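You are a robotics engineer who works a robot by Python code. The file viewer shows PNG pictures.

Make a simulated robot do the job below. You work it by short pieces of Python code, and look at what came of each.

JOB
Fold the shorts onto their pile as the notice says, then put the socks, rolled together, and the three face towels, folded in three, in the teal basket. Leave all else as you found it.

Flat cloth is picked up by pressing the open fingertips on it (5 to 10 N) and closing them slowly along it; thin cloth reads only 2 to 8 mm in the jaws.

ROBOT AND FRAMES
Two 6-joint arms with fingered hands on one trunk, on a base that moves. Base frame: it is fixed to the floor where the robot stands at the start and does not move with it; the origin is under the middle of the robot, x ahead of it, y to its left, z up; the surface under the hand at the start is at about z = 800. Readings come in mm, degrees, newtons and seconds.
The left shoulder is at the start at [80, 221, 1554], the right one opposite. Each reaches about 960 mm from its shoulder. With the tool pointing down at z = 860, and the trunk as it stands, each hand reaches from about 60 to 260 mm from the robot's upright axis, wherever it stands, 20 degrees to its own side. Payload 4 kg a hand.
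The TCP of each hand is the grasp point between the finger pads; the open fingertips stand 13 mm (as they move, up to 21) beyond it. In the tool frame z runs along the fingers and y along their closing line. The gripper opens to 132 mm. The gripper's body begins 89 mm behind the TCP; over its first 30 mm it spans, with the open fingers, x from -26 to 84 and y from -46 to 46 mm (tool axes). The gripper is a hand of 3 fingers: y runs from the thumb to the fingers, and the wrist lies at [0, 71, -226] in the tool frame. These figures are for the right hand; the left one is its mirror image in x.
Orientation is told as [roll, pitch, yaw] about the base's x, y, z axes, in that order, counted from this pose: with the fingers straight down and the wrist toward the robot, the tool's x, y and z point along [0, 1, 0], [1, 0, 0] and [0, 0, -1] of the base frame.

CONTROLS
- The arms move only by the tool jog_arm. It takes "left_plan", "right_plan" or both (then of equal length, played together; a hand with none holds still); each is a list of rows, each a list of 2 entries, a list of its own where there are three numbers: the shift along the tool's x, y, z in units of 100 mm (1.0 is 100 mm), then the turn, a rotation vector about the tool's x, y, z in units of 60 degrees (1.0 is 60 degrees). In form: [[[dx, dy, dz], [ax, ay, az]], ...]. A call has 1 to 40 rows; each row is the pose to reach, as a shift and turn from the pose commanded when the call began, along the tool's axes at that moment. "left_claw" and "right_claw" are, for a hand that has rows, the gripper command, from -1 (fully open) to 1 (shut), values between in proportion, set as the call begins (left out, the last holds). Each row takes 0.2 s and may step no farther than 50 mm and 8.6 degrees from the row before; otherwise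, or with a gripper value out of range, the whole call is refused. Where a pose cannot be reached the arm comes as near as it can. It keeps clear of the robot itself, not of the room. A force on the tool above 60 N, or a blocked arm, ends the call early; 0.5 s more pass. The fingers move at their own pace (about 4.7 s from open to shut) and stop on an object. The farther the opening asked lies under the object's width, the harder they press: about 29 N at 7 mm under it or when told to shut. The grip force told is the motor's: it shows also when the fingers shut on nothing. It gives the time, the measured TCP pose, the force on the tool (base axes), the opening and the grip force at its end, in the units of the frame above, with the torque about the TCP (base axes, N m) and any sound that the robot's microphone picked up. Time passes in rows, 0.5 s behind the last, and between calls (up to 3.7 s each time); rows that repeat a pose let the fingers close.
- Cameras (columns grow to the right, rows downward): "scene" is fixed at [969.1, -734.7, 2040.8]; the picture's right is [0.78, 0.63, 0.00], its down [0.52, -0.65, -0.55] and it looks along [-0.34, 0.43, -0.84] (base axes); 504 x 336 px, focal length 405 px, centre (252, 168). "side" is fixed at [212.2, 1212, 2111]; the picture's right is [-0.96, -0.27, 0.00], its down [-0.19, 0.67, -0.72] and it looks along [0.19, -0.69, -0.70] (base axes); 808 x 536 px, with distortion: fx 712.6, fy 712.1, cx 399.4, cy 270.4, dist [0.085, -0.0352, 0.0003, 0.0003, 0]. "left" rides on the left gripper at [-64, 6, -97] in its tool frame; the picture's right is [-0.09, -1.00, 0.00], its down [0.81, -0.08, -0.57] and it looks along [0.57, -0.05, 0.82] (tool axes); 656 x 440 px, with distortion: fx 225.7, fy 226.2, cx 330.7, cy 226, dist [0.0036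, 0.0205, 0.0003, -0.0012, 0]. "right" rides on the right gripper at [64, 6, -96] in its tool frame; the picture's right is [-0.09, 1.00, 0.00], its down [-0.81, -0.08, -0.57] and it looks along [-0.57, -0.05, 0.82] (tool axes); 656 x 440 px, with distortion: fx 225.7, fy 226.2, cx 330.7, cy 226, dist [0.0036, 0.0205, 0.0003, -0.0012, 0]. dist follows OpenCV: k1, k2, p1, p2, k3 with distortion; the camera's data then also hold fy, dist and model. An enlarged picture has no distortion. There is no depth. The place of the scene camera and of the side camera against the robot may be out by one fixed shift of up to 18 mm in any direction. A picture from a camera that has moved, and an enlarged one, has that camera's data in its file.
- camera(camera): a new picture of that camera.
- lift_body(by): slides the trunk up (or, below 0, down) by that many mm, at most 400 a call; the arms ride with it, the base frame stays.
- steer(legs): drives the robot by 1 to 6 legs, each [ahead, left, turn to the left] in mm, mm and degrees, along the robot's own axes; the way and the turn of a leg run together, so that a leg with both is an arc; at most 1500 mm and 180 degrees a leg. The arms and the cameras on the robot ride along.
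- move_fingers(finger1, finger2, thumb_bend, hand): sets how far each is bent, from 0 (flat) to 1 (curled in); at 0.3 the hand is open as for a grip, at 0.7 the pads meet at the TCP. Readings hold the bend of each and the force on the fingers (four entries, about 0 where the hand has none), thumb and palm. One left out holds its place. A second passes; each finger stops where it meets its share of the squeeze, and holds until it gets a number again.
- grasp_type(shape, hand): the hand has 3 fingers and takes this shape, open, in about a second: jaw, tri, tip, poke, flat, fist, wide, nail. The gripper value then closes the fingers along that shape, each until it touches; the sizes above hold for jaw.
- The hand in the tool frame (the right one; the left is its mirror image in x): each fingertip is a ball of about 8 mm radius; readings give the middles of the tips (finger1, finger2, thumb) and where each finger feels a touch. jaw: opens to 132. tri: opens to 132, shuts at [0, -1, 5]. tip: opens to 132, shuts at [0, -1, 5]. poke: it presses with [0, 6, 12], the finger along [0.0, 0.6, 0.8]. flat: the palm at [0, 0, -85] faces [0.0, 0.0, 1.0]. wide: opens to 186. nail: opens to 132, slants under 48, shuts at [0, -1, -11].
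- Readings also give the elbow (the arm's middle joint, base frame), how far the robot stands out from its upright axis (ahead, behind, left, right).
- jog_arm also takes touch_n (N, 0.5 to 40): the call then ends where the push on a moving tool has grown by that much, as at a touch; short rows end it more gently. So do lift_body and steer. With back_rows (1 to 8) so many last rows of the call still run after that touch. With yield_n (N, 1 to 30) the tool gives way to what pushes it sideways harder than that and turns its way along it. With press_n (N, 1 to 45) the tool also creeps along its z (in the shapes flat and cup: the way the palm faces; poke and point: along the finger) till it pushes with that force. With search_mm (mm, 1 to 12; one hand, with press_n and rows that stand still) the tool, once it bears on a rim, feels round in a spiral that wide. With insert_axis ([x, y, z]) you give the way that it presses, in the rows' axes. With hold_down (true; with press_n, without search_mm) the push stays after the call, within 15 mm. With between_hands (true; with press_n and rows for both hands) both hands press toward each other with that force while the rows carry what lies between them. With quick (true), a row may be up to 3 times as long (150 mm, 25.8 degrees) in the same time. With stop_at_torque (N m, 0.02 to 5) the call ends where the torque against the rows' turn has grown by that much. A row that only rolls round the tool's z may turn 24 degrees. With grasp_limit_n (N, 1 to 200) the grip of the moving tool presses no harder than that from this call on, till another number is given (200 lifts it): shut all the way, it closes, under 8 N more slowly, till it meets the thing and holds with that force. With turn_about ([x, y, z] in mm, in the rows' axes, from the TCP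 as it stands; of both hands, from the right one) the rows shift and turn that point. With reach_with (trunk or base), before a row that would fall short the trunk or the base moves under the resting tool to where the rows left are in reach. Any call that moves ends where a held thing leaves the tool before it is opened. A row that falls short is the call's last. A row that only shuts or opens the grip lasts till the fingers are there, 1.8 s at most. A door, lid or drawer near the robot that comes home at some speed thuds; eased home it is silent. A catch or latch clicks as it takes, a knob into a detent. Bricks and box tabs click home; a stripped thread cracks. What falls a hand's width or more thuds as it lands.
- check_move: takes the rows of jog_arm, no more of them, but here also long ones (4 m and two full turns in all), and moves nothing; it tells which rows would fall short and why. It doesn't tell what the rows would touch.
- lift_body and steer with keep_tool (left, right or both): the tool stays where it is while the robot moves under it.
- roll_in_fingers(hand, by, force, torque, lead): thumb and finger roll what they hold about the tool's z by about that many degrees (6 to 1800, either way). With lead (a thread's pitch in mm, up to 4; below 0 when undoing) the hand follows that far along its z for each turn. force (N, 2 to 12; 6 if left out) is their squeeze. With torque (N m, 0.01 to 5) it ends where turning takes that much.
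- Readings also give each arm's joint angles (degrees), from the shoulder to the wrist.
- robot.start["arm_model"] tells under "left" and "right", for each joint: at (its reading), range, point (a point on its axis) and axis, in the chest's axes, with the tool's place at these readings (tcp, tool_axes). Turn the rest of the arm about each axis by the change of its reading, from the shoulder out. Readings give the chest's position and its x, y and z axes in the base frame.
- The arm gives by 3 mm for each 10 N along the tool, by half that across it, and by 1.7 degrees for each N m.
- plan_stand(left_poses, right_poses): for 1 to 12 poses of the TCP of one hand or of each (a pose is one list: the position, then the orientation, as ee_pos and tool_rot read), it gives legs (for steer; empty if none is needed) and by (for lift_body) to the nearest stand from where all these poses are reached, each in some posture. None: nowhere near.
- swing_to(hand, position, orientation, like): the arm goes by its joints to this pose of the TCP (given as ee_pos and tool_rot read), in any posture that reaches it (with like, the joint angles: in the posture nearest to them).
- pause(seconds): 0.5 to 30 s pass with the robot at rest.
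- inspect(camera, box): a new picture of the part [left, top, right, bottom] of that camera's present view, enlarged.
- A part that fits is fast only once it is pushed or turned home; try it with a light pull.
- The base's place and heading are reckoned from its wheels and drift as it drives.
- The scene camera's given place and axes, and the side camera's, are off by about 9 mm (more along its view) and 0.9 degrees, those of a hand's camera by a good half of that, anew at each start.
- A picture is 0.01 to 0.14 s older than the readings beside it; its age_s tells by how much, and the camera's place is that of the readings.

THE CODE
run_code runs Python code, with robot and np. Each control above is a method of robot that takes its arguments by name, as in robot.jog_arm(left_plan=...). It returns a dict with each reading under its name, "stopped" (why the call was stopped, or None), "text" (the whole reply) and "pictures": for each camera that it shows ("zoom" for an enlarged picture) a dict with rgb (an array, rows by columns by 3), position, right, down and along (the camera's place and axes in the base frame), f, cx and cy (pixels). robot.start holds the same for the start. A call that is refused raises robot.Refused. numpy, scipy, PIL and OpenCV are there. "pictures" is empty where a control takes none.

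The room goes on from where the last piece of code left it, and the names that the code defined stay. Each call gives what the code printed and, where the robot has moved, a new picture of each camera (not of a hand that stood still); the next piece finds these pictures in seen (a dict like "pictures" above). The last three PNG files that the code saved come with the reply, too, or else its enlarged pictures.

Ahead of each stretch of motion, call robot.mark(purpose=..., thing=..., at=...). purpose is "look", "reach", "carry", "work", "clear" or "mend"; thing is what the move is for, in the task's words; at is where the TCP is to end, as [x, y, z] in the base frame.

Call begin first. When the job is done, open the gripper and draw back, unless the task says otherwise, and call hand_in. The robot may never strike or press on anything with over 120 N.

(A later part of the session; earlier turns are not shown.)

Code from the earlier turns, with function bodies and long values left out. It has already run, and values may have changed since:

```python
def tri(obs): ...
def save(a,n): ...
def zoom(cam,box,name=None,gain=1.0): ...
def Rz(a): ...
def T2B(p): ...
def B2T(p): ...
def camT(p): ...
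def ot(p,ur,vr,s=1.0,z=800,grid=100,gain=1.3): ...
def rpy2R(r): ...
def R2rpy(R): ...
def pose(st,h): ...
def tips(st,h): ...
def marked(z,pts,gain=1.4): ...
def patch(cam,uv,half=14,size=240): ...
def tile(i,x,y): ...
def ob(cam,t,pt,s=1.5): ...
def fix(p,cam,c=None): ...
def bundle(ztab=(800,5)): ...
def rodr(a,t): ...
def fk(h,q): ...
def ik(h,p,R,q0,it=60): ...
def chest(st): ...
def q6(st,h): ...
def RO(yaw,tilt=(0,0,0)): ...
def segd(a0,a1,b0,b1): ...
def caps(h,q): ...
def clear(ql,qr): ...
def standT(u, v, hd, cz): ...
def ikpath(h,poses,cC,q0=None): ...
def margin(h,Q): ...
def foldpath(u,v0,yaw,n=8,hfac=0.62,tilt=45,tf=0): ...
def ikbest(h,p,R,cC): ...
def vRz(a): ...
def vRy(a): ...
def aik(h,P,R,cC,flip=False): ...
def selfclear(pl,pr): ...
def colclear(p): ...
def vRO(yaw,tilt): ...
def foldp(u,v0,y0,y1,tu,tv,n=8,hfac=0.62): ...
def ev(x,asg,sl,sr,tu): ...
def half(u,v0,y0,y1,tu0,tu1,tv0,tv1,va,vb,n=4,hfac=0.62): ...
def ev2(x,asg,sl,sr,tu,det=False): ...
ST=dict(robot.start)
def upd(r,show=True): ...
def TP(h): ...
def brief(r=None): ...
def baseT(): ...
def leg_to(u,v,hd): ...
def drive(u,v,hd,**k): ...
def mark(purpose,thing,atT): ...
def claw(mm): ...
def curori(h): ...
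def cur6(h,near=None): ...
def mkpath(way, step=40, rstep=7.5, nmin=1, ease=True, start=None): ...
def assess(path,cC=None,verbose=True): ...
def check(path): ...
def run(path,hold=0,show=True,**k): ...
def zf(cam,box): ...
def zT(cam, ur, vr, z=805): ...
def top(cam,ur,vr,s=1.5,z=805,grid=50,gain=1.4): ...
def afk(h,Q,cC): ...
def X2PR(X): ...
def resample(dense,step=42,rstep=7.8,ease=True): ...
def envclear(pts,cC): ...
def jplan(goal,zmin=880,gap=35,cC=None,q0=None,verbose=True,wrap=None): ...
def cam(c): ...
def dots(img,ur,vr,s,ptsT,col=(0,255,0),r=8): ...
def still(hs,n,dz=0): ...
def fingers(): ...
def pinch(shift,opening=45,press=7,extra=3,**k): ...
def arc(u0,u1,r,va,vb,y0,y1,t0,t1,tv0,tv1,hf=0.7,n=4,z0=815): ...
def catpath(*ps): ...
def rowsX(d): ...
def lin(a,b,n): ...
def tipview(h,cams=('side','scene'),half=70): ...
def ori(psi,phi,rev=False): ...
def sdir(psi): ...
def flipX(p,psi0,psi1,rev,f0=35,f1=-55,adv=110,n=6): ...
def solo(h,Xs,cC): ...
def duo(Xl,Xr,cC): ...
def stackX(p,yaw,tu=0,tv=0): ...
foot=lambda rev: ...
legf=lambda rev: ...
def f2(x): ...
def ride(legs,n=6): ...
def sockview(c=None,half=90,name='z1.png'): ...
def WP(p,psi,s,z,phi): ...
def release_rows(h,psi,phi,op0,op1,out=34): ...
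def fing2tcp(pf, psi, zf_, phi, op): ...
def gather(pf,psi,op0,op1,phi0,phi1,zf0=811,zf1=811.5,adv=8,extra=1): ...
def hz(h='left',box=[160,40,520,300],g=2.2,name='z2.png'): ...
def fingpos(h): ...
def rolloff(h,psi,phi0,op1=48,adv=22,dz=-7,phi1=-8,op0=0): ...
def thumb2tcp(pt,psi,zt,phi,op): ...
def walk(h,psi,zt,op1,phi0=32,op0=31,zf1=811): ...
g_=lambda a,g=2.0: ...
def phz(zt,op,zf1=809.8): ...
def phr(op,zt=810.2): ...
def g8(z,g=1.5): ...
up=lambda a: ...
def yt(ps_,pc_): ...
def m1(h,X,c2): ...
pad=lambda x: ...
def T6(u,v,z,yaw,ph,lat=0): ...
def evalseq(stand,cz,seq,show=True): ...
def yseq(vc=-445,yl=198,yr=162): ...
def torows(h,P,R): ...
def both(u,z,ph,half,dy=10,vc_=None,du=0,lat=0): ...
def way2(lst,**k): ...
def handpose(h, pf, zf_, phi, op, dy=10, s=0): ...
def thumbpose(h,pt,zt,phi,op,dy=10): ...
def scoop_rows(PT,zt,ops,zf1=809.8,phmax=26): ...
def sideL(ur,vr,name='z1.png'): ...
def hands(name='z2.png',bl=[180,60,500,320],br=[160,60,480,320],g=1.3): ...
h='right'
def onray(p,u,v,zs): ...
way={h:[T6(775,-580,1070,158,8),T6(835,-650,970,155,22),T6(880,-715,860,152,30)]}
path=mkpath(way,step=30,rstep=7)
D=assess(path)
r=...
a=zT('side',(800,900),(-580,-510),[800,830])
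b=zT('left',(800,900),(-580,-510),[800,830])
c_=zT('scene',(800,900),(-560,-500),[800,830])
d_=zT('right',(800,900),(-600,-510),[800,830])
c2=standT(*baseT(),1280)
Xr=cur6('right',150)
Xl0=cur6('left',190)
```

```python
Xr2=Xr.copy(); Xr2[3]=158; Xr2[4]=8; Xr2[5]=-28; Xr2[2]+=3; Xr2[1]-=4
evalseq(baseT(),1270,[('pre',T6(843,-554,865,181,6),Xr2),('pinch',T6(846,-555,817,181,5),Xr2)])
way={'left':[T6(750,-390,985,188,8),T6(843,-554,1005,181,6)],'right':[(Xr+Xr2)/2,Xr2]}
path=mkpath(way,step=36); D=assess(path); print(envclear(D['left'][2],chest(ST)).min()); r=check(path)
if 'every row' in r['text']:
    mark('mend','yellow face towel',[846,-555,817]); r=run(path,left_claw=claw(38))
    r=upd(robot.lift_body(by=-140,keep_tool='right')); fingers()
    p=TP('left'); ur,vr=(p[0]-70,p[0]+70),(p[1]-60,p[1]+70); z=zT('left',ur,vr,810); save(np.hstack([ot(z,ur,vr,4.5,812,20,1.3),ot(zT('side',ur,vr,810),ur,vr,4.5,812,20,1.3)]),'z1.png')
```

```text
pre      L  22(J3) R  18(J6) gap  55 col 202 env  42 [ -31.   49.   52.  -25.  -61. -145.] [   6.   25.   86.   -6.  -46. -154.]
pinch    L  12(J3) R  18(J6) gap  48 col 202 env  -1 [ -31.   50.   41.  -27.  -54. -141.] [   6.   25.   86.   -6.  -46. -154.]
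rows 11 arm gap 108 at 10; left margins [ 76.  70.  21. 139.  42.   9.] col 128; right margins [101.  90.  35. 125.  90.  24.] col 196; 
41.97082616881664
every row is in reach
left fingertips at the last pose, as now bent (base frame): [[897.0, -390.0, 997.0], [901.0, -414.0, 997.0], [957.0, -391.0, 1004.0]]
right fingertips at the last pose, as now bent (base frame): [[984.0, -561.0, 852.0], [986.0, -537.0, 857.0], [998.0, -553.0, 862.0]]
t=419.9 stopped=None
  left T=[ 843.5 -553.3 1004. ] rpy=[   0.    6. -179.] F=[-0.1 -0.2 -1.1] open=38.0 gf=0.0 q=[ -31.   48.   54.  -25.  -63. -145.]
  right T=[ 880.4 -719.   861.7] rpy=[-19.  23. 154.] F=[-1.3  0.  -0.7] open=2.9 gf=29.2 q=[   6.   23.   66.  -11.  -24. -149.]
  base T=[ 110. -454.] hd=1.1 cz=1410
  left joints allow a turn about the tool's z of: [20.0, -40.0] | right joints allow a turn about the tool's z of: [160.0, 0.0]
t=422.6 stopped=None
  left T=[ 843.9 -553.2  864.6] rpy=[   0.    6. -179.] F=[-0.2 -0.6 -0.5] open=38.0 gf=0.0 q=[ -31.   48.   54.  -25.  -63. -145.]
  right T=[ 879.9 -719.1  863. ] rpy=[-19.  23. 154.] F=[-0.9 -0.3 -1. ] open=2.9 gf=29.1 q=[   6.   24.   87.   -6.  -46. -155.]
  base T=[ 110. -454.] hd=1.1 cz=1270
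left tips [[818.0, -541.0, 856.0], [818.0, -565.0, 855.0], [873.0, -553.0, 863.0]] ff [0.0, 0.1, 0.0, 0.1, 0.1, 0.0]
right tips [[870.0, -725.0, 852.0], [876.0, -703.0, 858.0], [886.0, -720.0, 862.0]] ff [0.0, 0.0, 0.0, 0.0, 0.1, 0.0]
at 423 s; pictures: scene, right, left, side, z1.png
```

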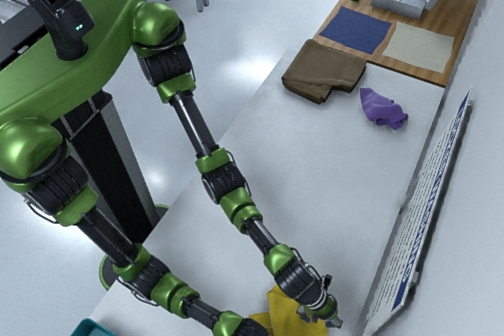

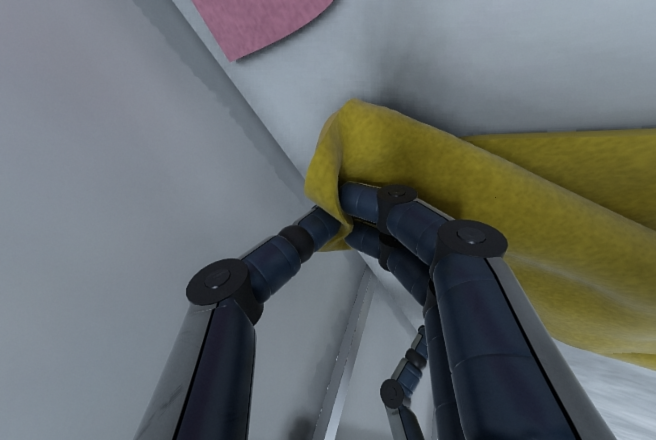

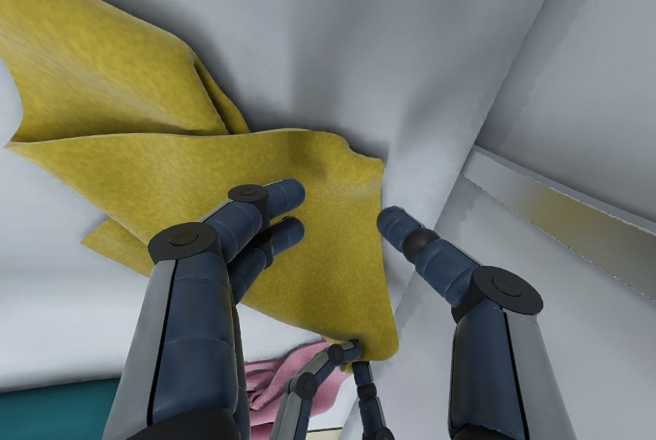

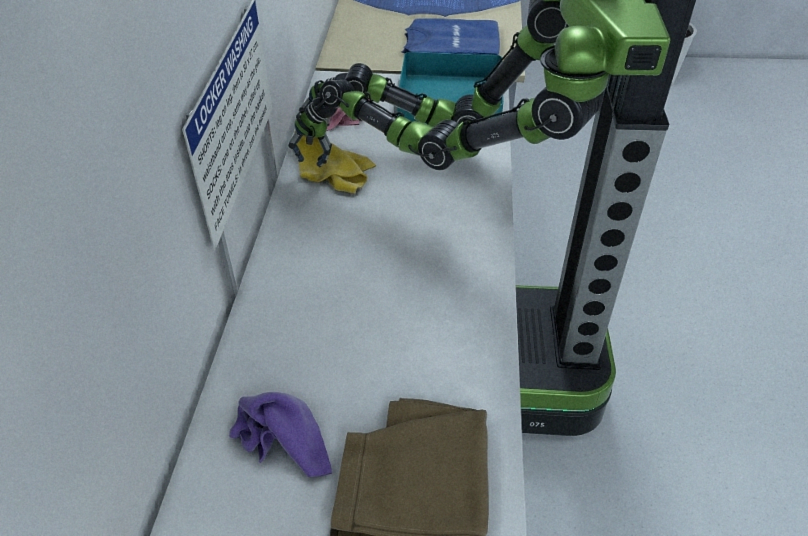

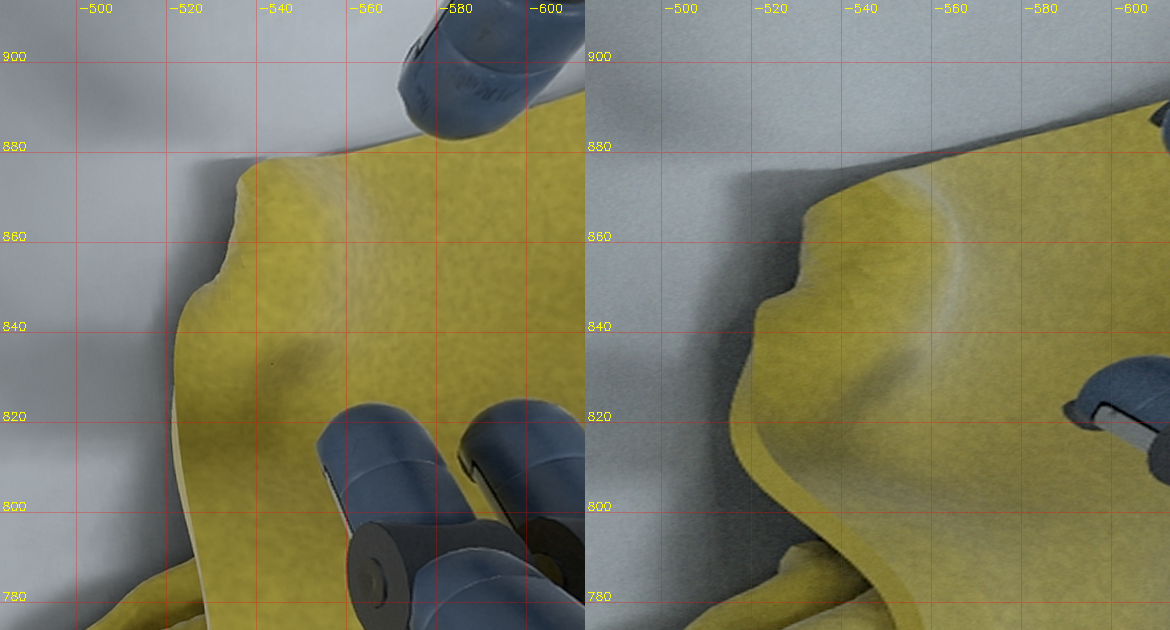

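```python
print(TP('left'), TP('right'), baseT())
```

```text
[ 843.9 -553.2  864.6] [ 879.9 -719.1  863. ] [ 109.5 -453.6    1.1]
at 423 s; pictures: none, as the robot has not moved
```

```python
a=top('side',(560,960),(-820,-380),s=2.0); save(a,'z1.png')
z=hz('left',[130,20,560,340],1.4,'z2.png')
p=cam('side'); save(p['rgb'],'z3.png')
```

```text
at 423 s; pictures: z1.png, z2.png, z3.png
```

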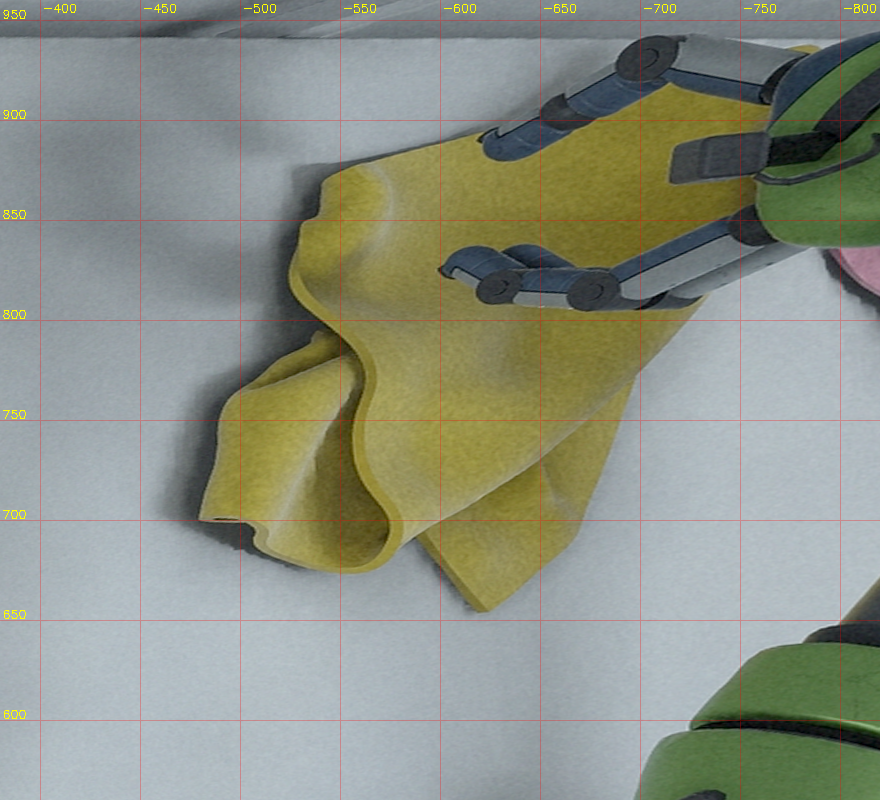

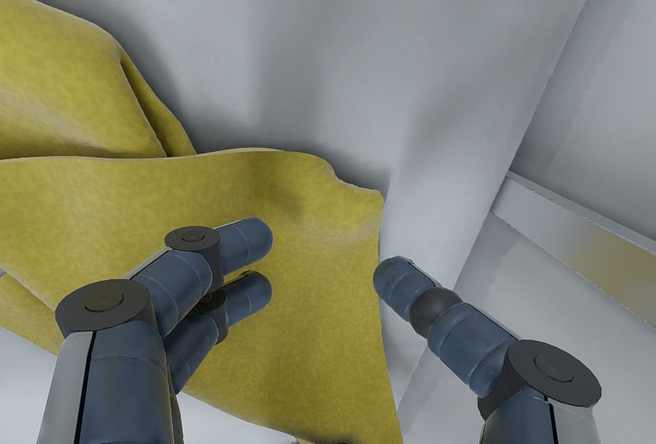

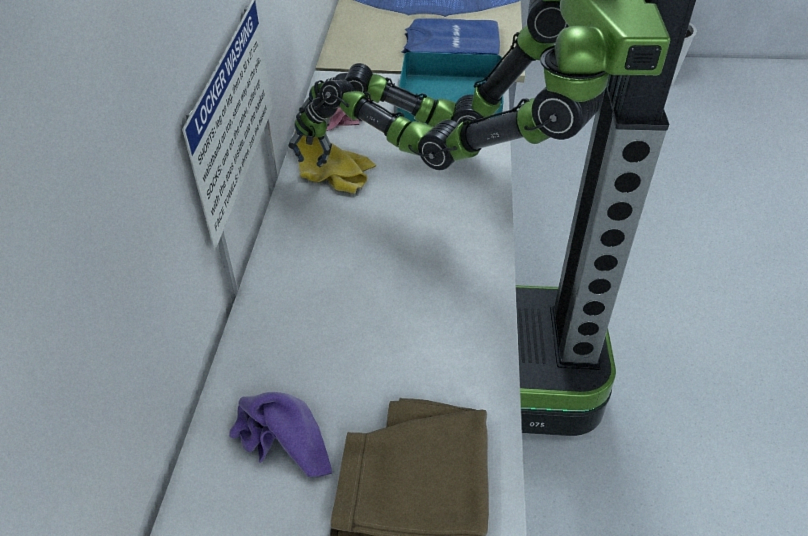

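```python
mark('reach','yellow face towel',[844,-555,815])
r=run(mkpath({'left':[T6(844,-555,826,181,5)]},step=20),show=False)
r=upd(robot.jog_arm(**still(['left'],5,7),press_n=7))
print(TP('left'))
r=pinch({'left':(0,0)},38,press=7)
print(TP('left'))
z=hz('left',[180,60,500,320],1.4,'z2.png')
```

```text
t=424.6 stopped=None
  left T=[ 845.2 -555.5  817.9] rpy=[   0.    5. -179.] F=[-1.9  0.1  7.9] open=39.5 gf=0.1 q=[ -31.   50.   44.  -26.  -55. -142.]
  right T=[ 880.3 -719.   862.1] rpy=[-19.  23. 154.] F=[-1.2 -0.5 -0.7] open=2.9 gf=28.8 q=[   6.   25.   87.   -6.  -46. -155.]
  base T=[ 109. -454.] hd=1.1 cz=1270
  left joints allow a turn about the tool's z of: [20.0, -30.0]
[ 845.2 -555.5  817.9]
t=429.1 stopped=None
  left T=[ 845.3 -555.9  815.8] rpy=[   0.    5. -179.] F=[-1.   0.5  7.1] open=2.1 gf=29.4 q=[ -31.   50.   43.  -26.  -55. -142.]
  right T=[ 880.1 -719.   862.5] rpy=[-19.  23. 154.] F=[-1.  -0.9 -0.6] open=2.9 gf=29.4 q=[   6.   25.   87.   -6.  -46. -155.]
  base T=[ 110. -454.] hd=1.1 cz=1270
  left joints allow a turn about the tool's z of: [20.0, -30.0]
left tips [[841.0, -544.0, 810.0], [841.0, -568.0, 812.0], [857.0, -556.0, 812.0]] ff [0.0, 0.0, 0.0, 0.0, 0.0, 0.0]
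right tips [[870.0, -725.0, 851.0], [876.0, -703.0, 858.0], [886.0, -720.0, 861.0]] ff [0.0, 0.0, 0.0, 0.1, 0.0, 0.0]
[ 845.3 -555.9  815.8]
at 429 s; pictures: scene, left, side, z2.png
```

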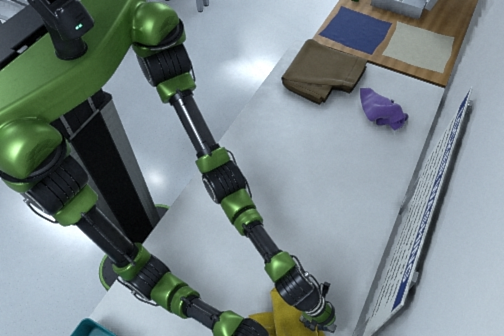

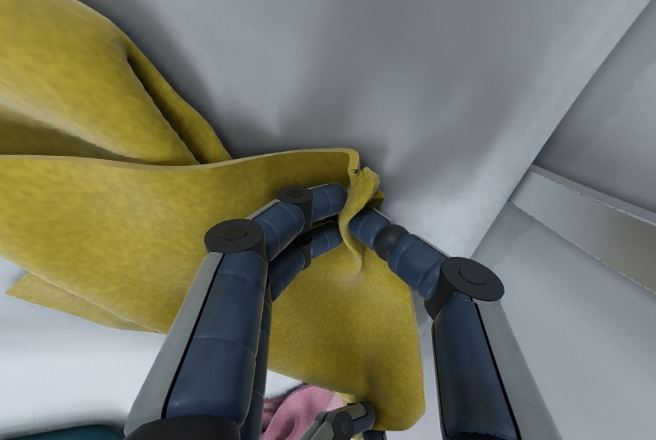

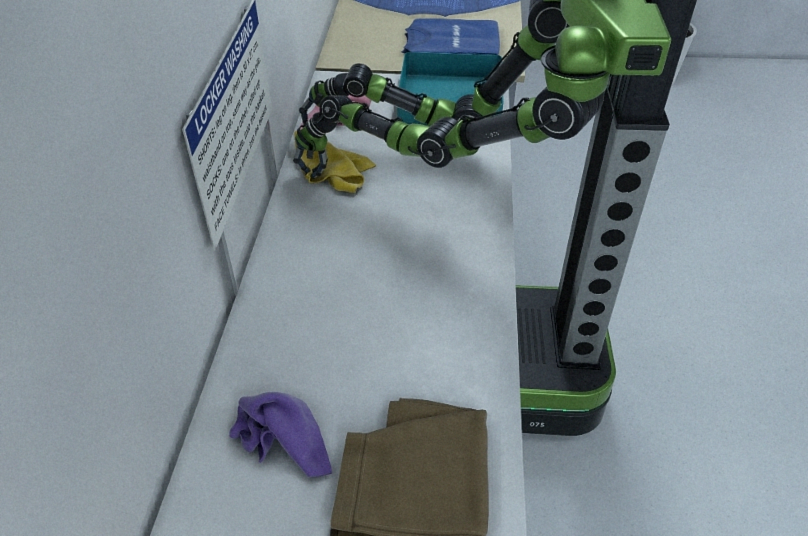

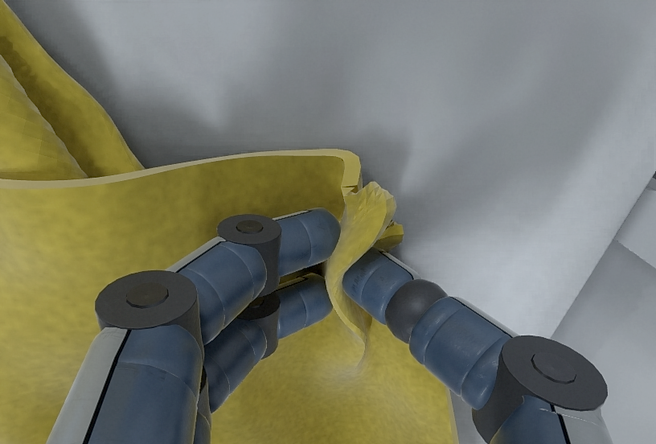

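```python
mark('work','yellow face towel',[715,-452,1195])
r=upd(robot.lift_body(by=140),False)
print(TP('left'),TP('right'))
vc=-452
way={'left':[T6(790,-475,1075,186,20),T6(715,vc+86,1195,190,33)],'right':[T6(810,-645,1090,164,30,4),T6(715,vc-86,1195,170,33)]}
path=mkpath(way,step=35)
print(assess(path,chest(ST)))
c=check(path); print(c['text'][:400] if isinstance(c,dict) else c)
```

```text
[ 540.5,   79.6, -116.1],
        [ 561.5,   79.3, -148.1],
        [ 582.5,   78.9, -180.2],
        [ 603.5,   78.6, -212.3],
        [ 537.6,  141.6, -141.4]]])), 'right': (array([[   4.7,   23.7,   90. ,   -7.5,  -47.9, -154.6],
       [   3.2,   22.4,   94.7,   -8.6,  -50.8, -155. ],
       [   1.3,   21. ,   99.9,  -10.1,  -54.1, -155.4],
       [  -1.2,   19.8,  105.6,  -12. ,  -57.9, -155.8],
       [  -4.3,   18.8,  111.3,  -14.4,  -62.1, -156.2],
       [  -7.9,   18.4,  116.5,  -17.2,  -66.5, -156.7],
       [ -11.7,   18.4,  120.9,  -20.2,  -70.6, -157.2],
       [ -15.5,   18.8,  124.4,  -23.3,  -74.2, -157.9],
       [ -19.1,   19.5,  127. ,  -26.2,  -77.4, -158.6],
       [ -22.5,   20.4,  129. ,  -29.1,  -80.2, -159.4]]), array([[102.3,  89.7,  57. , 156.5,  67.1,  17.4],
       [103.8,  88.4,  52.3, 155.4,  64.2,  17. ],
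       [105.7,  87. ,  47.1, 153.9,  60.9,  16.6],
       [105.8,  85.8,  41.4, 152. ,  57.1,  16.2],
       [102.7,  84.8,  35.7, 149.6,  52.9,  15.8],
       [ 99.1,  84.4,  30.5, 146.8,  48.5,  15.3],
       [ 95.3,  84.4,  26.1, 143.8,  44.4,  14.8],
       [ 91.5,  84.8,  22.6, 140.7,  40.8,  14.1],
       [ 87.9,  85.5,  20. , 137.8,  37.6,  13.4],
       [ 84.5,  86.4,  18. , 134.9,  34.8,  12.6]]), array([[[  74.5, -221. ,    0.4],
        [ 111.7, -224. ,  -65.1],
        [ 148.9, -227.1, -130.6],
        [ 186.1, -230.1, -196.1],
        [ 223.3, -233.2, -261.6],
        [ 260.5, -236.2, -327.1],
        [ 315. , -240.7, -309.7],
        [ 369.5, -245.1, -292.4],
        [ 424. , -249.6, -275.1],
        [ 478.5, -254. , -257.7],
        [ 532.9, -258.5, -240.4],
        [ 587.4, -263. , -223. ],
        [ 643.1, -270.8, -257. ],
        [ 698.7, -278.7, -290.9],
        [ 717.1, -274.4, -324.3],
        [ 735.5, -270.2, -357.7],
        [ 753.8, -265.9, -391. ],
        [ 683.8, -332.6, -327.8]],

       [[  74.5, -221. ,    0.4],
        [ 110.2, -223. ,  -66. ],
        [ 146. , -225. , -132.3],
        [ 181.7, -227. , -198.7],
        [ 217.5, -229. , -265. ],
        [ 253.2, -231. , -331.4],
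        [ 306.7, -234. , -310.8],
        [ 360.1, -236.9, -290.3],
        [ 413.6, -239.9, -269.8],
        [ 467.1, -242.9, -249.3],
        [ 520.5, -245.9, -228.8],
        [ 574. , -248.9, -208.3],
        [ 630. , -256.7, -241.6],
        [ 686. , -264.5, -275. ],
        [ 704.6, -260.7, -308.3],
        [ 723.1, -256.9, -341.7],
        [ 741.7, -253.1, -375. ],
        [ 672.1, -319.3, -310.9]],

       [[  74.5, -221. ,    0.4],
        [ 108.7, -221.8,  -66.8],
        [ 142.9, -222.5, -133.9],
        [ 177.2, -223.3, -201.1],
        [ 211.4, -224. , -268.3],
        [ 245.6, -224.8, -335.5],
        [ 297.6, -225.9, -311.4],
        [ 349.6, -227.1, -287.3],
        [ 401.7, -228.2, -263.2],
        [ 453.7, -229.4, -239.1],
        [ 505.7, -230.5, -215.1],
        [ 557.8, -231.7, -191. ],
        [ 614.2, -239.4, -223.7],
        [ 670.6, -247.1, -256.4],
        [ 689.4, -243.8, -289.6],
        [ 708.2, -240.5, -322.9],
        [ 727. , -237.2, -356.1],
        [ 657.8, -303. , -291. ]],

       [[  74.5, -221. ,    0.4],
        [ 107.3, -220.3,  -67.5],
        [ 140. , -219.6, -135.4],
        [ 172.8, -218.9, -203.3],
        [ 205.5, -218.2, -271.2],
        [ 238.3, -217.4, -339.1],
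        [ 288.3, -216.4, -311.1],
        [ 338.3, -215.3, -283.1],
        [ 388.4, -214.2, -255.1],
        [ 438.4, -213.1, -227.1],
        [ 488.4, -212. , -199.1],
        [ 538.5, -210.9, -171.1],
        [ 595.3, -218.5, -203. ],
        [ 652.2, -226.1, -234.9],
        [ 671.3, -223.4, -268. ],
        [ 690.4, -220.7, -301.2],
        [ 709.4, -218. , -334.3],
        [ 640.8, -283.2, -268.1]],

       [[  74.5, -221. ,    0.4],
        [ 106.1, -218.6,  -68. ],
        [ 137.6, -216.2, -136.5],
        [ 169.2, -213.8, -204.9],
        [ 200.7, -211.4, -273.3],
        [ 232.3, -209. , -341.7],
        [ 279.7, -205.4, -309.7],
        [ 327.1, -201.8, -277.6],
        [ 374.6, -198.2, -245.6],
        [ 422. , -194.7, -213.6],
        [ 469.4, -191.1, -181.5],
        [ 516.8, -187.5, -149.5],
        [ 574.2, -195. , -180.5],
        [ 631.6, -202.5, -211.6],
        [ 651. , -200.4, -244.6],
        [ 670.4, -198.3, -277.6],
        [ 689.8, -196.2, -310.6],
        [ 621.5, -260.7, -243.3]],

       [[  74.5, -221. ,    0.4],
        [ 105.3, -216.7,  -68.3],
        [ 136. , -212.4, -137. ],
        [ 166.8, -208.2, -205.7],
        [ 197.6, -203.9, -274.4],
        [ 228.4, -199.6, -343.1],
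        [ 272.7, -193.4, -307.2],
        [ 317. , -187.3, -271.3],
        [ 361.3, -181.1, -235.5],
        [ 405.6, -174.9, -199.6],
        [ 449.9, -168.8, -163.7],
        [ 494.2, -162.6, -127.8],
        [ 552.1, -170. , -158. ],
        [ 610. , -177.4, -188.2],
        [ 629.7, -175.9, -221. ],
        [ 649.5, -174.5, -253.8],
        [ 669.2, -173. , -286.6],
        [ 601.3, -236.7, -218.3]],

       [[  74.5, -221. ,    0.4],
        [ 104.9, -214.7,  -68.3],
        [ 135.4, -208.4, -137. ],
        [ 165.8, -202. , -205.7],
        [ 196.2, -195.7, -274.3],
        [ 226.6, -189.4, -343. ],
        [ 267.6, -180.9, -303.8],
        [ 308.6, -172.4, -264.6],
        [ 349.5, -163.8, -225.4],
        [ 390.5, -155.3, -186.2],
        [ 431.4, -146.8, -146.9],
        [ 472.4, -138.3, -107.7],
        [ 530.7, -145.6, -137. ],
        [ 589. , -152.9, -166.3],
        [ 609.1, -152. , -199. ],
        [ 629.2, -151.1, -231.6],
        [ 649.3, -150.1, -264.2],
        [ 581.6, -213. , -194.9]],

       [[  74.5, -221. ,    0.4],
        [ 104.9, -212.6,  -68.1],
        [ 135.4, -204.1, -136.5],
        [ 165.8, -195.7, -205. ],
        [ 196.3, -187.2, -273.4],
        [ 226.7, -178.8, -341.9],
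        [ 264.4, -168.3, -299.9],
        [ 302. , -157.9, -257.9],
        [ 339.7, -147.4, -216. ],
        [ 377.3, -137. , -174. ],
        [ 415. , -126.5, -132.1],
        [ 452.6, -116.1,  -90.1],
        [ 511.4, -123.3, -118.6],
        [ 570.1, -130.5, -147.2],
        [ 590.5, -130.1, -179.6],
        [ 610.9, -129.6, -212. ],
        [ 631.4, -129.2, -244.5],
        [ 563.7, -191.4, -174.5]],

       [[  74.5, -221. ,    0.4],
        [ 105.2, -210.4,  -67.7],
        [ 135.8, -199.8, -135.7],
        [ 166.5, -189.2, -203.8],
        [ 197.1, -178.7, -271.8],
        [ 227.8, -168.1, -339.9],
        [ 262.4, -156.1, -295.7],
        [ 296.9, -144.2, -251.6],
        [ 331.5, -132.2, -207.4],
        [ 366.1, -120.3, -163.3],
        [ 400.7, -108.4, -119.1],
        [ 435.3,  -96.4,  -75. ],
        [ 494.3, -103.5, -102.8],
        [ 553.4, -110.7, -130.7],
        [ 574.1, -110.6, -162.9],
        [ 594.8, -110.6, -195.2],
        [ 615.5, -110.6, -227.4],
        [ 547.8, -172.1, -156.9]],

       [[  74.5, -221. ,    0.4],
        [ 105.5, -208.2,  -67.1],
        [ 136.4, -195.4, -134.7],
        [ 167.4, -182.5, -202.2],
        [ 198.4, -169.7, -269.7],
        [ 229.3, -156.9, -337.3],
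        [ 261. , -143.8, -291.3],
        [ 292.7, -130.7, -245.3],
        [ 324.3, -117.6, -199.3],
        [ 356. , -104.5, -153.4],
        [ 387.7,  -91.4, -107.4],
        [ 419.3,  -78.3,  -61.4],
        [ 478.7,  -85.3,  -88.6],
        [ 538. ,  -92.4, -115.9],
        [ 559. ,  -92.7, -148. ],
        [ 580. ,  -93.1, -180. ],
        [ 601. ,  -93.4, -212.1],
        [ 533.3, -154.3, -141. ]]]))}
every row is in reach
left fingertips at the last pose, as now bent (base frame): [[761.0, -225.0, 1188.0], [769.0, -248.0, 1191.0], [778.0, -231.0, 1199.0]]
right fingertips at the last pose, as now bent (base frame): [[792.0, -416.0, 1187.0], [790.0, -392.0, 1187.0], [804.0, -404.0, 1197.0]]
every row is in reach
left fingertips at the last pose, as now bent (base frame): [[761.0, -225.0, 1188.0], [769.0, -248.0, 1191.0], [778.0, -231.0, 1199.0]]
right fingertips at the last pose, as now bent (base frame): [[792.0, -416.0, 1187.0], [790.0, -392.0, 1187.0], [804.0, -404.0, 1197.0]]
at 432 s; pictures: scene, right, left, side
```

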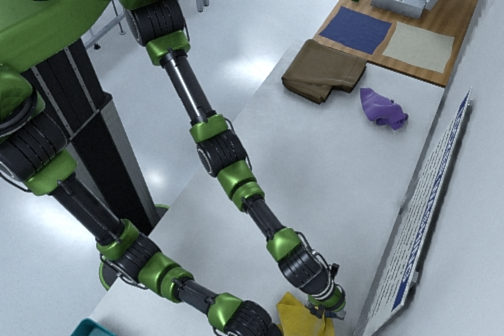

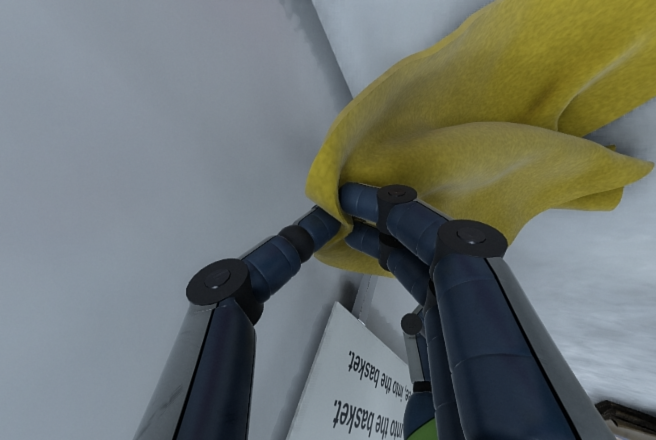

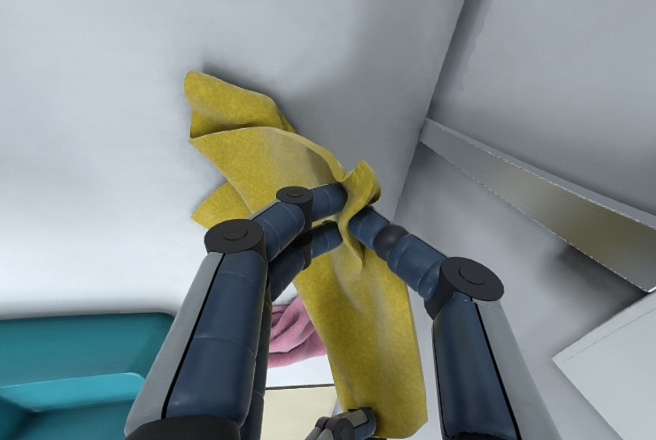

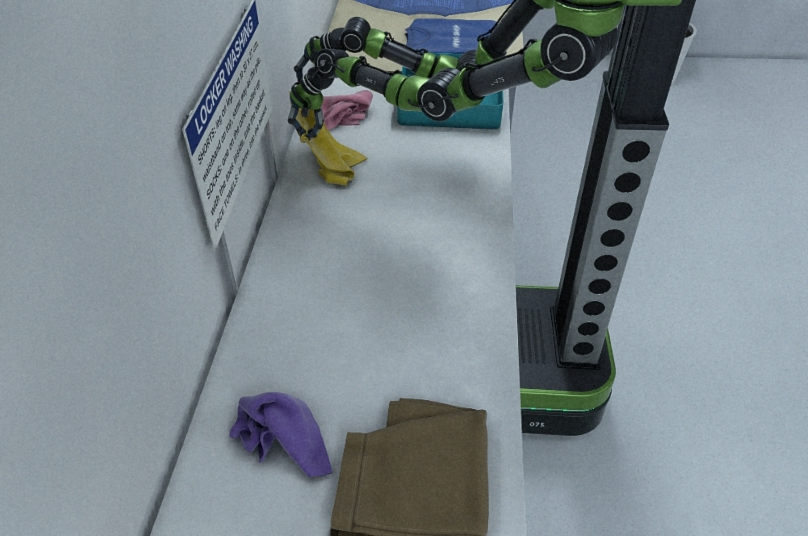

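```python
r=run(path,hold=3)
a,b=hands()
p=zf('scene',[200,130,420,336]); save(g8(p,1.3),'z1.png')
```

```text
t=435.2 stopped=None
  left T=[ 713.1 -366.3 1196.3] rpy=[   7.   32. -168.] F=[-1.1 -1.1 -1.4] open=2.1 gf=28.7 q=[ -24.   21.  129.  -29.  -81. -159.]
  right T=[ 714.7 -538.1 1196.7] rpy=[ -7.  32. 168.] F=[-0.4 -0.3 -1.6] open=2.6 gf=28.6 q=[ -22.   20.  130.  -29.  -81. -159.]
  base T=[ 110. -454.] hd=1.1 cz=1409
  left joints allow a turn about the tool's z of: [10.0, -70.0] | right joints allow a turn about the tool's z of: [70.0, -10.0]
at 436 s; pictures: scene, right, left, side, z2.png, z1.png
```

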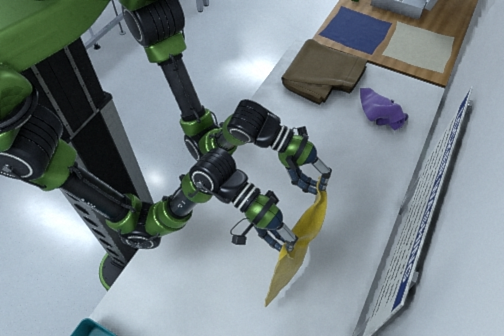

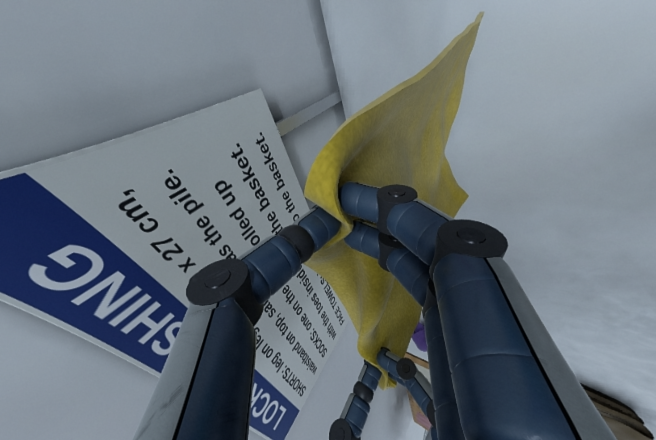

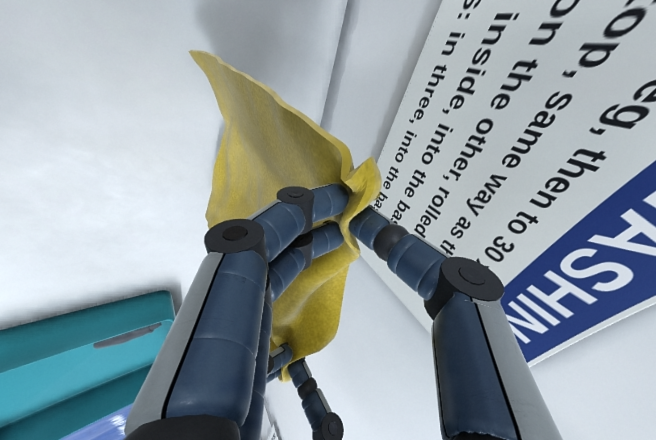

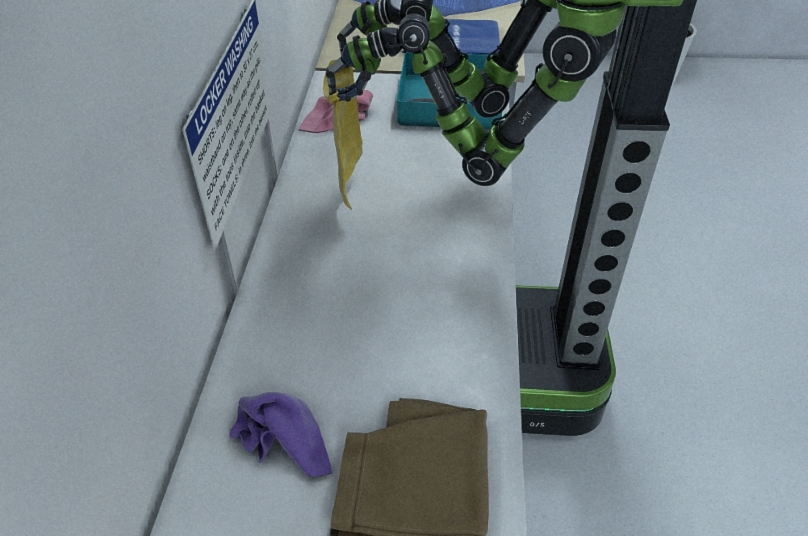

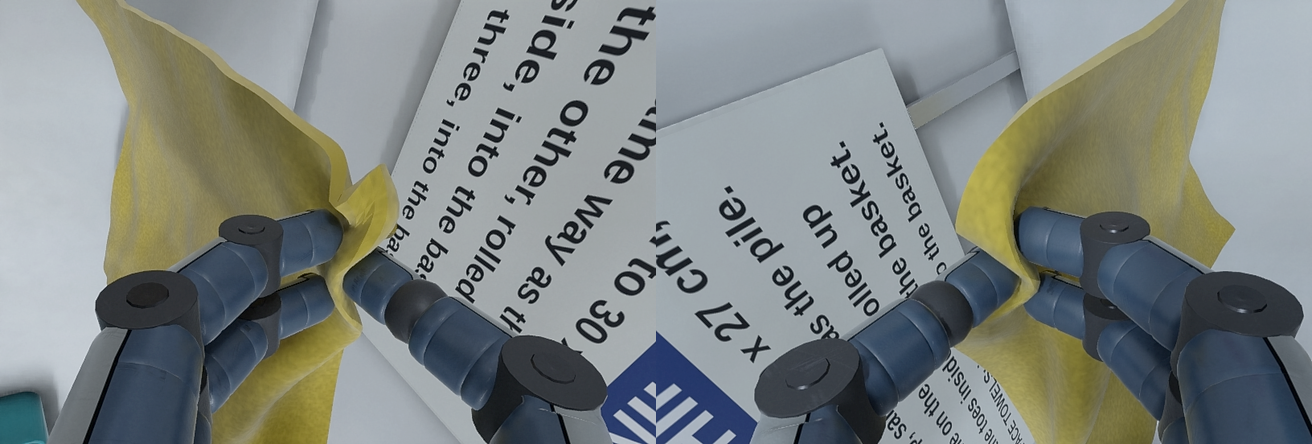

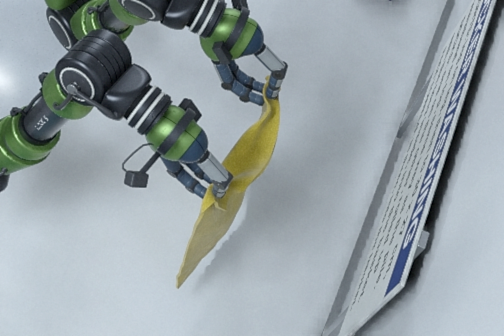

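```python
L=cam('left'); R=cam('right'); S=cam('side'); C=cam('scene')
print('left bottom', tri([(L,190,51),(S,351,209),(R,467,196)]) )
print('right bottom', tri([(R,482,13),(C,266,306)]) )
z=zf('side',[300,40,420,220]); save(g8(z,1.3),'z1.png')
z2=zf('scene',[250,170,350,320]); save(g8(z2,1.3),'z2.png')
```

```text
left bottom (array([ 742.6, -216.2,  856.8]), [3.483458536910879, 3.126277274098631, 3.2922211007466324])
right bottom (array([ 789. , -463.9,  887.4]), [0.9746123841841917, 0.9746123841841625])
at 438 s; pictures: z1.png, z2.png
```

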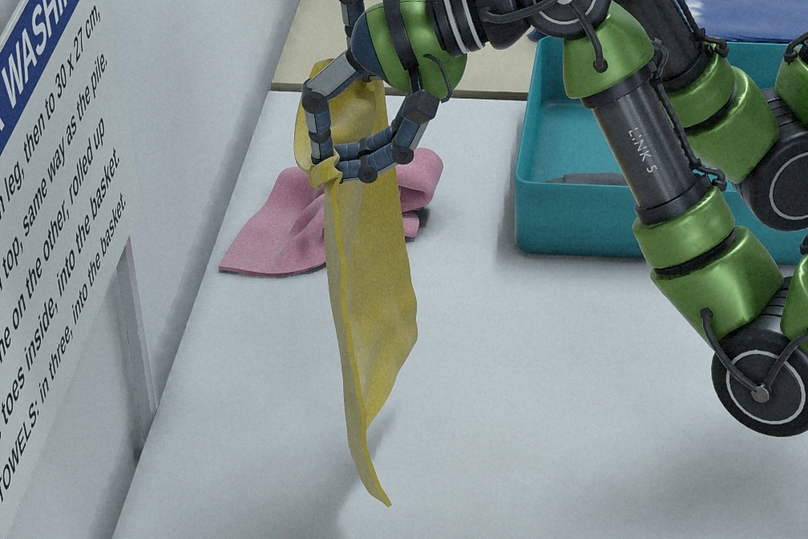

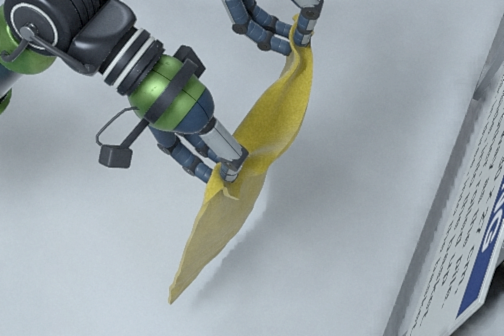

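```python
for nm,obs in [('L',[(L,190,51),(z,390,505),(R,467,196)]),('R',[(R,482,13),(z2,170,304),(z,417,342)]),('R2',[(R,482,13),(z2,170,304),(z,417,342),(L,206,222)])]:
    X,e=tri(obs); print(nm,B2T(X).round(0),np.round(e,1))
a=zf('right',[230,120,430,320]); b=zf('left',[250,120,450,420])
save(np.hstack([g8(a,1.5),g8(b,1.5)]),'z1.png')
```

```text
L [ 689. -344.  858.] [ 5.8 10.6  6.8]
R [ 690. -593.  865.] [8.  3.2 5.4]
R2 [ 691. -595.  870.] [6.  3.9 9.8 8.3]
at 438 s; pictures: z1.png
```

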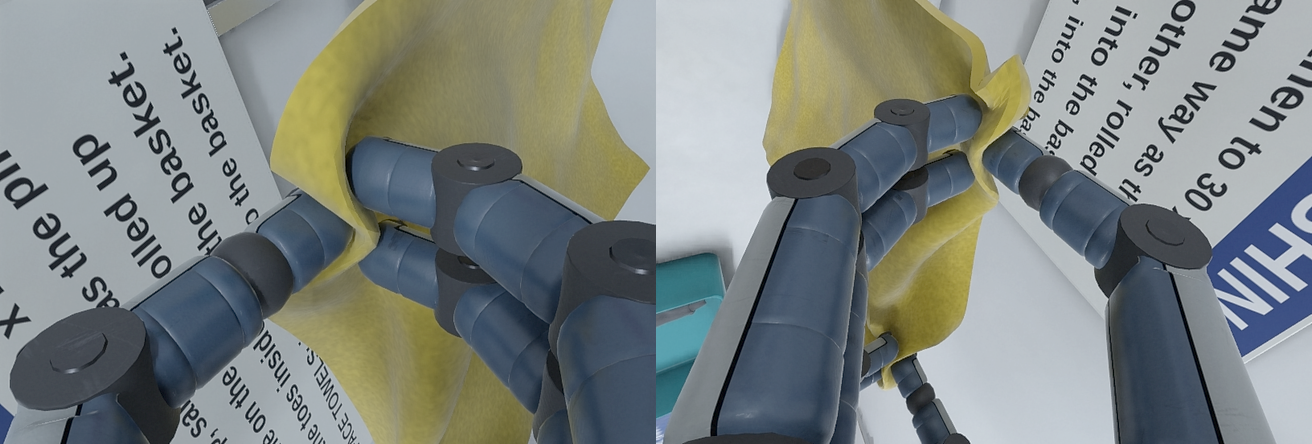

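```python
mark('work','yellow face towel',[430,-452,905])
path=mkpath(way2([(680,1132,33,89),(600,1056,30,90),(510,975,22,90),(425,905,10,90)]),step=28)
c=check(path)
if 'every row' in c['text']:
    r=run(path,hold=3)
    save(top('side',(330,760),(-680,-240),s=2.0),'z1.png')
    save(top('scene',(330,760),(-680,-240),s=2.0),'z2.png')
```

```text
every row is in reach
left fingertips at the last pose, as now bent (base frame): [[475.0, -273.0, 899.0], [484.0, -295.0, 900.0], [494.0, -278.0, 903.0]]
right fingertips at the last pose, as now bent (base frame): [[504.0, -472.0, 899.0], [502.0, -448.0, 899.0], [519.0, -460.0, 903.0]]
t=442.8 stopped=None
  left T=[ 425.8 -363.   904.9] rpy=[   2.   10. -170.] F=[-0.6 -0.3 -0.4] open=2.1 gf=28.6 q=[ -48.  -28.  134.  -41.  -76. -122.]
  right T=[ 424.7 -542.9  905.6] rpy=[ -1.  10. 170.] F=[-0.5  0.1  0.2] open=2.6 gf=29.2 q=[ -48.  -29.  134.  -42.  -77. -121.]
  base T=[ 110. -454.] hd=1.1 cz=1409
  left joints allow a turn about the tool's z of: [30.0, -50.0] | right joints allow a turn about the tool's z of: [50.0, -30.0]
at 443 s; pictures: scene, right, left, side, z1.png, z2.png
```

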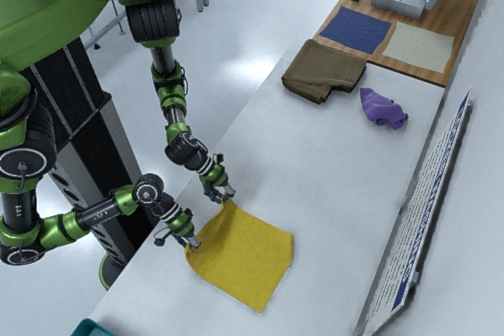

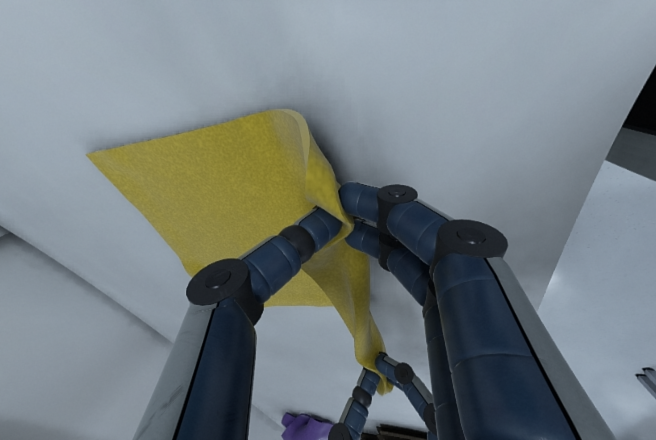

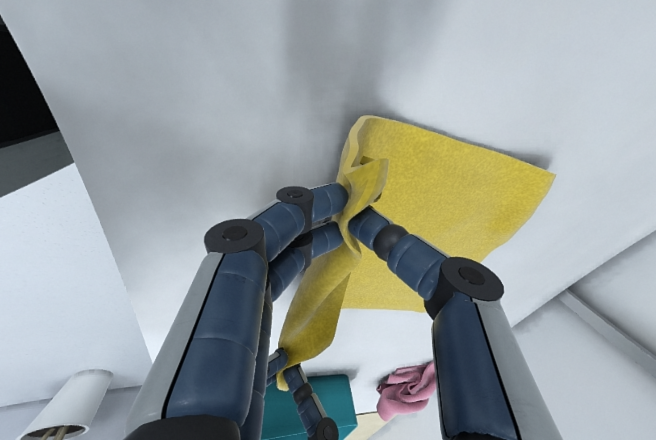

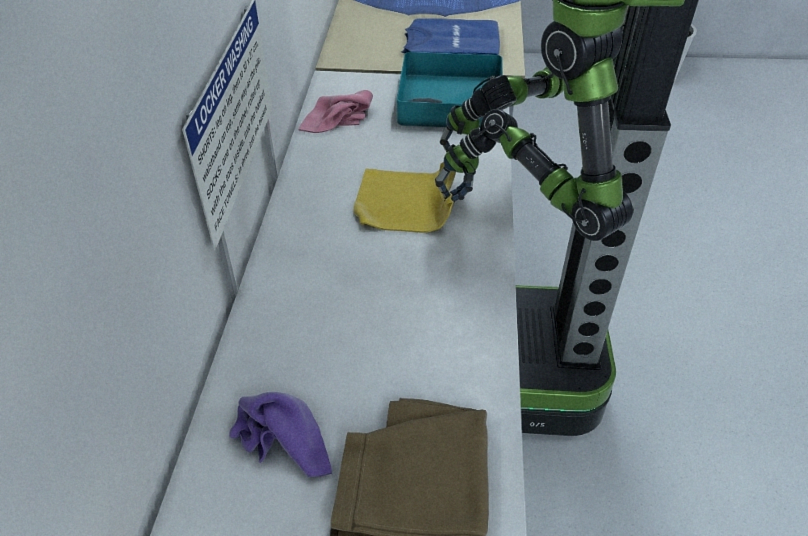

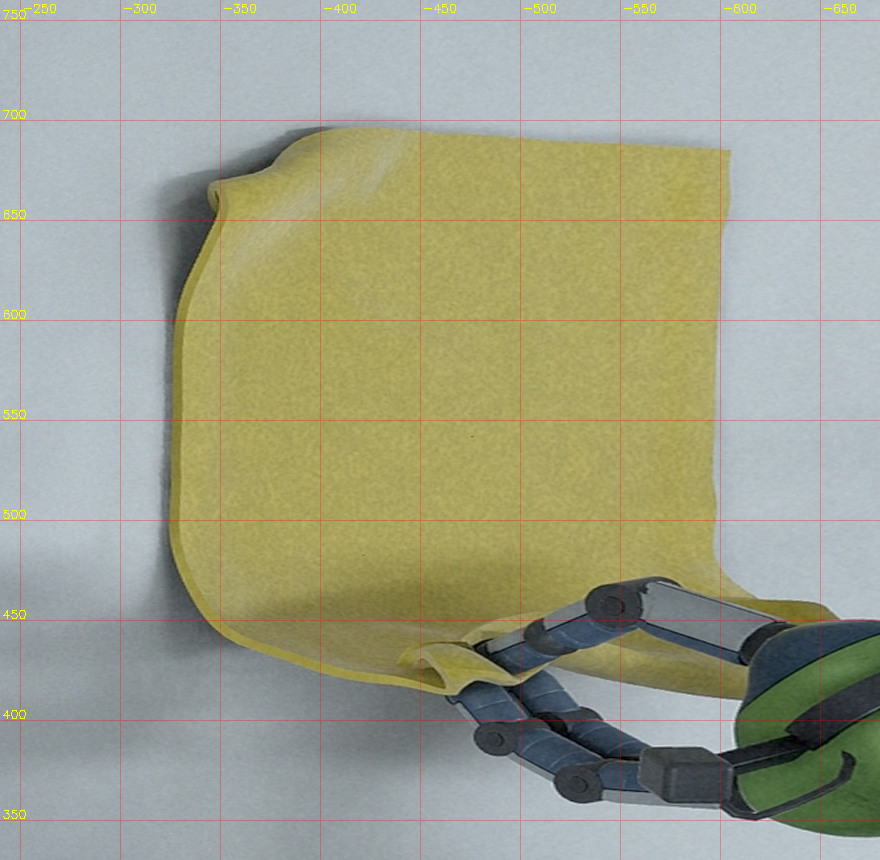

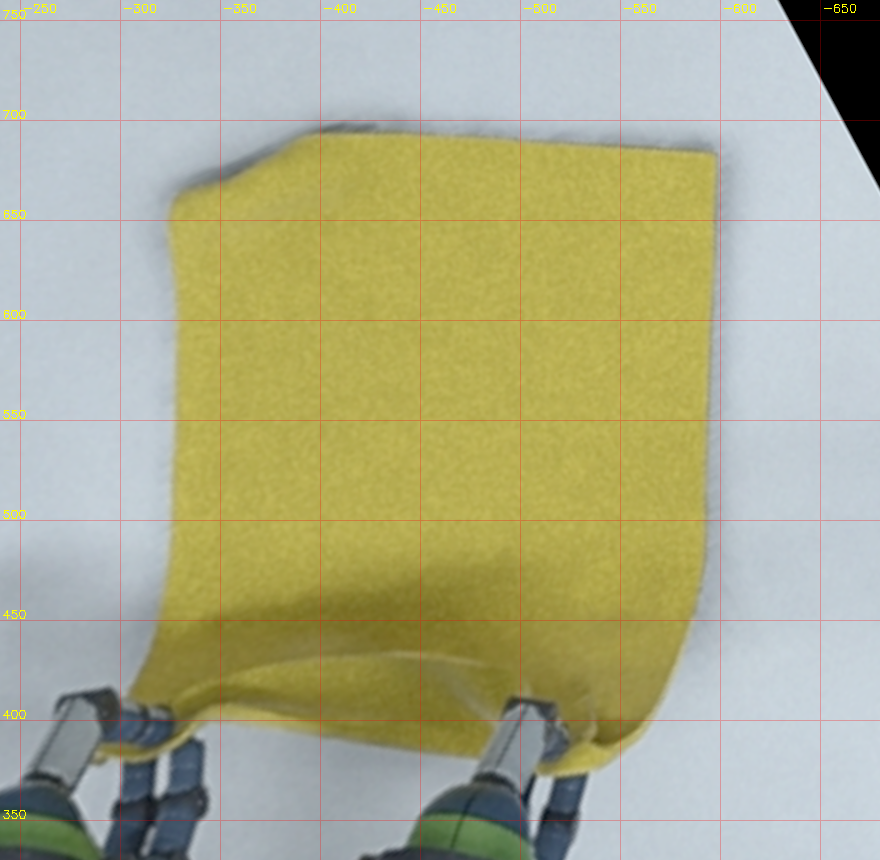

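```python
z=zf('side',[340,190,410,240]); save(g8(z,1.3),'z1.png')
z2=zf('left',[460,130,600,270]); save(g8(z2,1.0),'z2.png')
z3=zf('scene',[260,210,320,270]); save(g8(z3,1.0),'z3.png')
```

```text
at 443 s; pictures: z1.png, z2.png, z3.png
```

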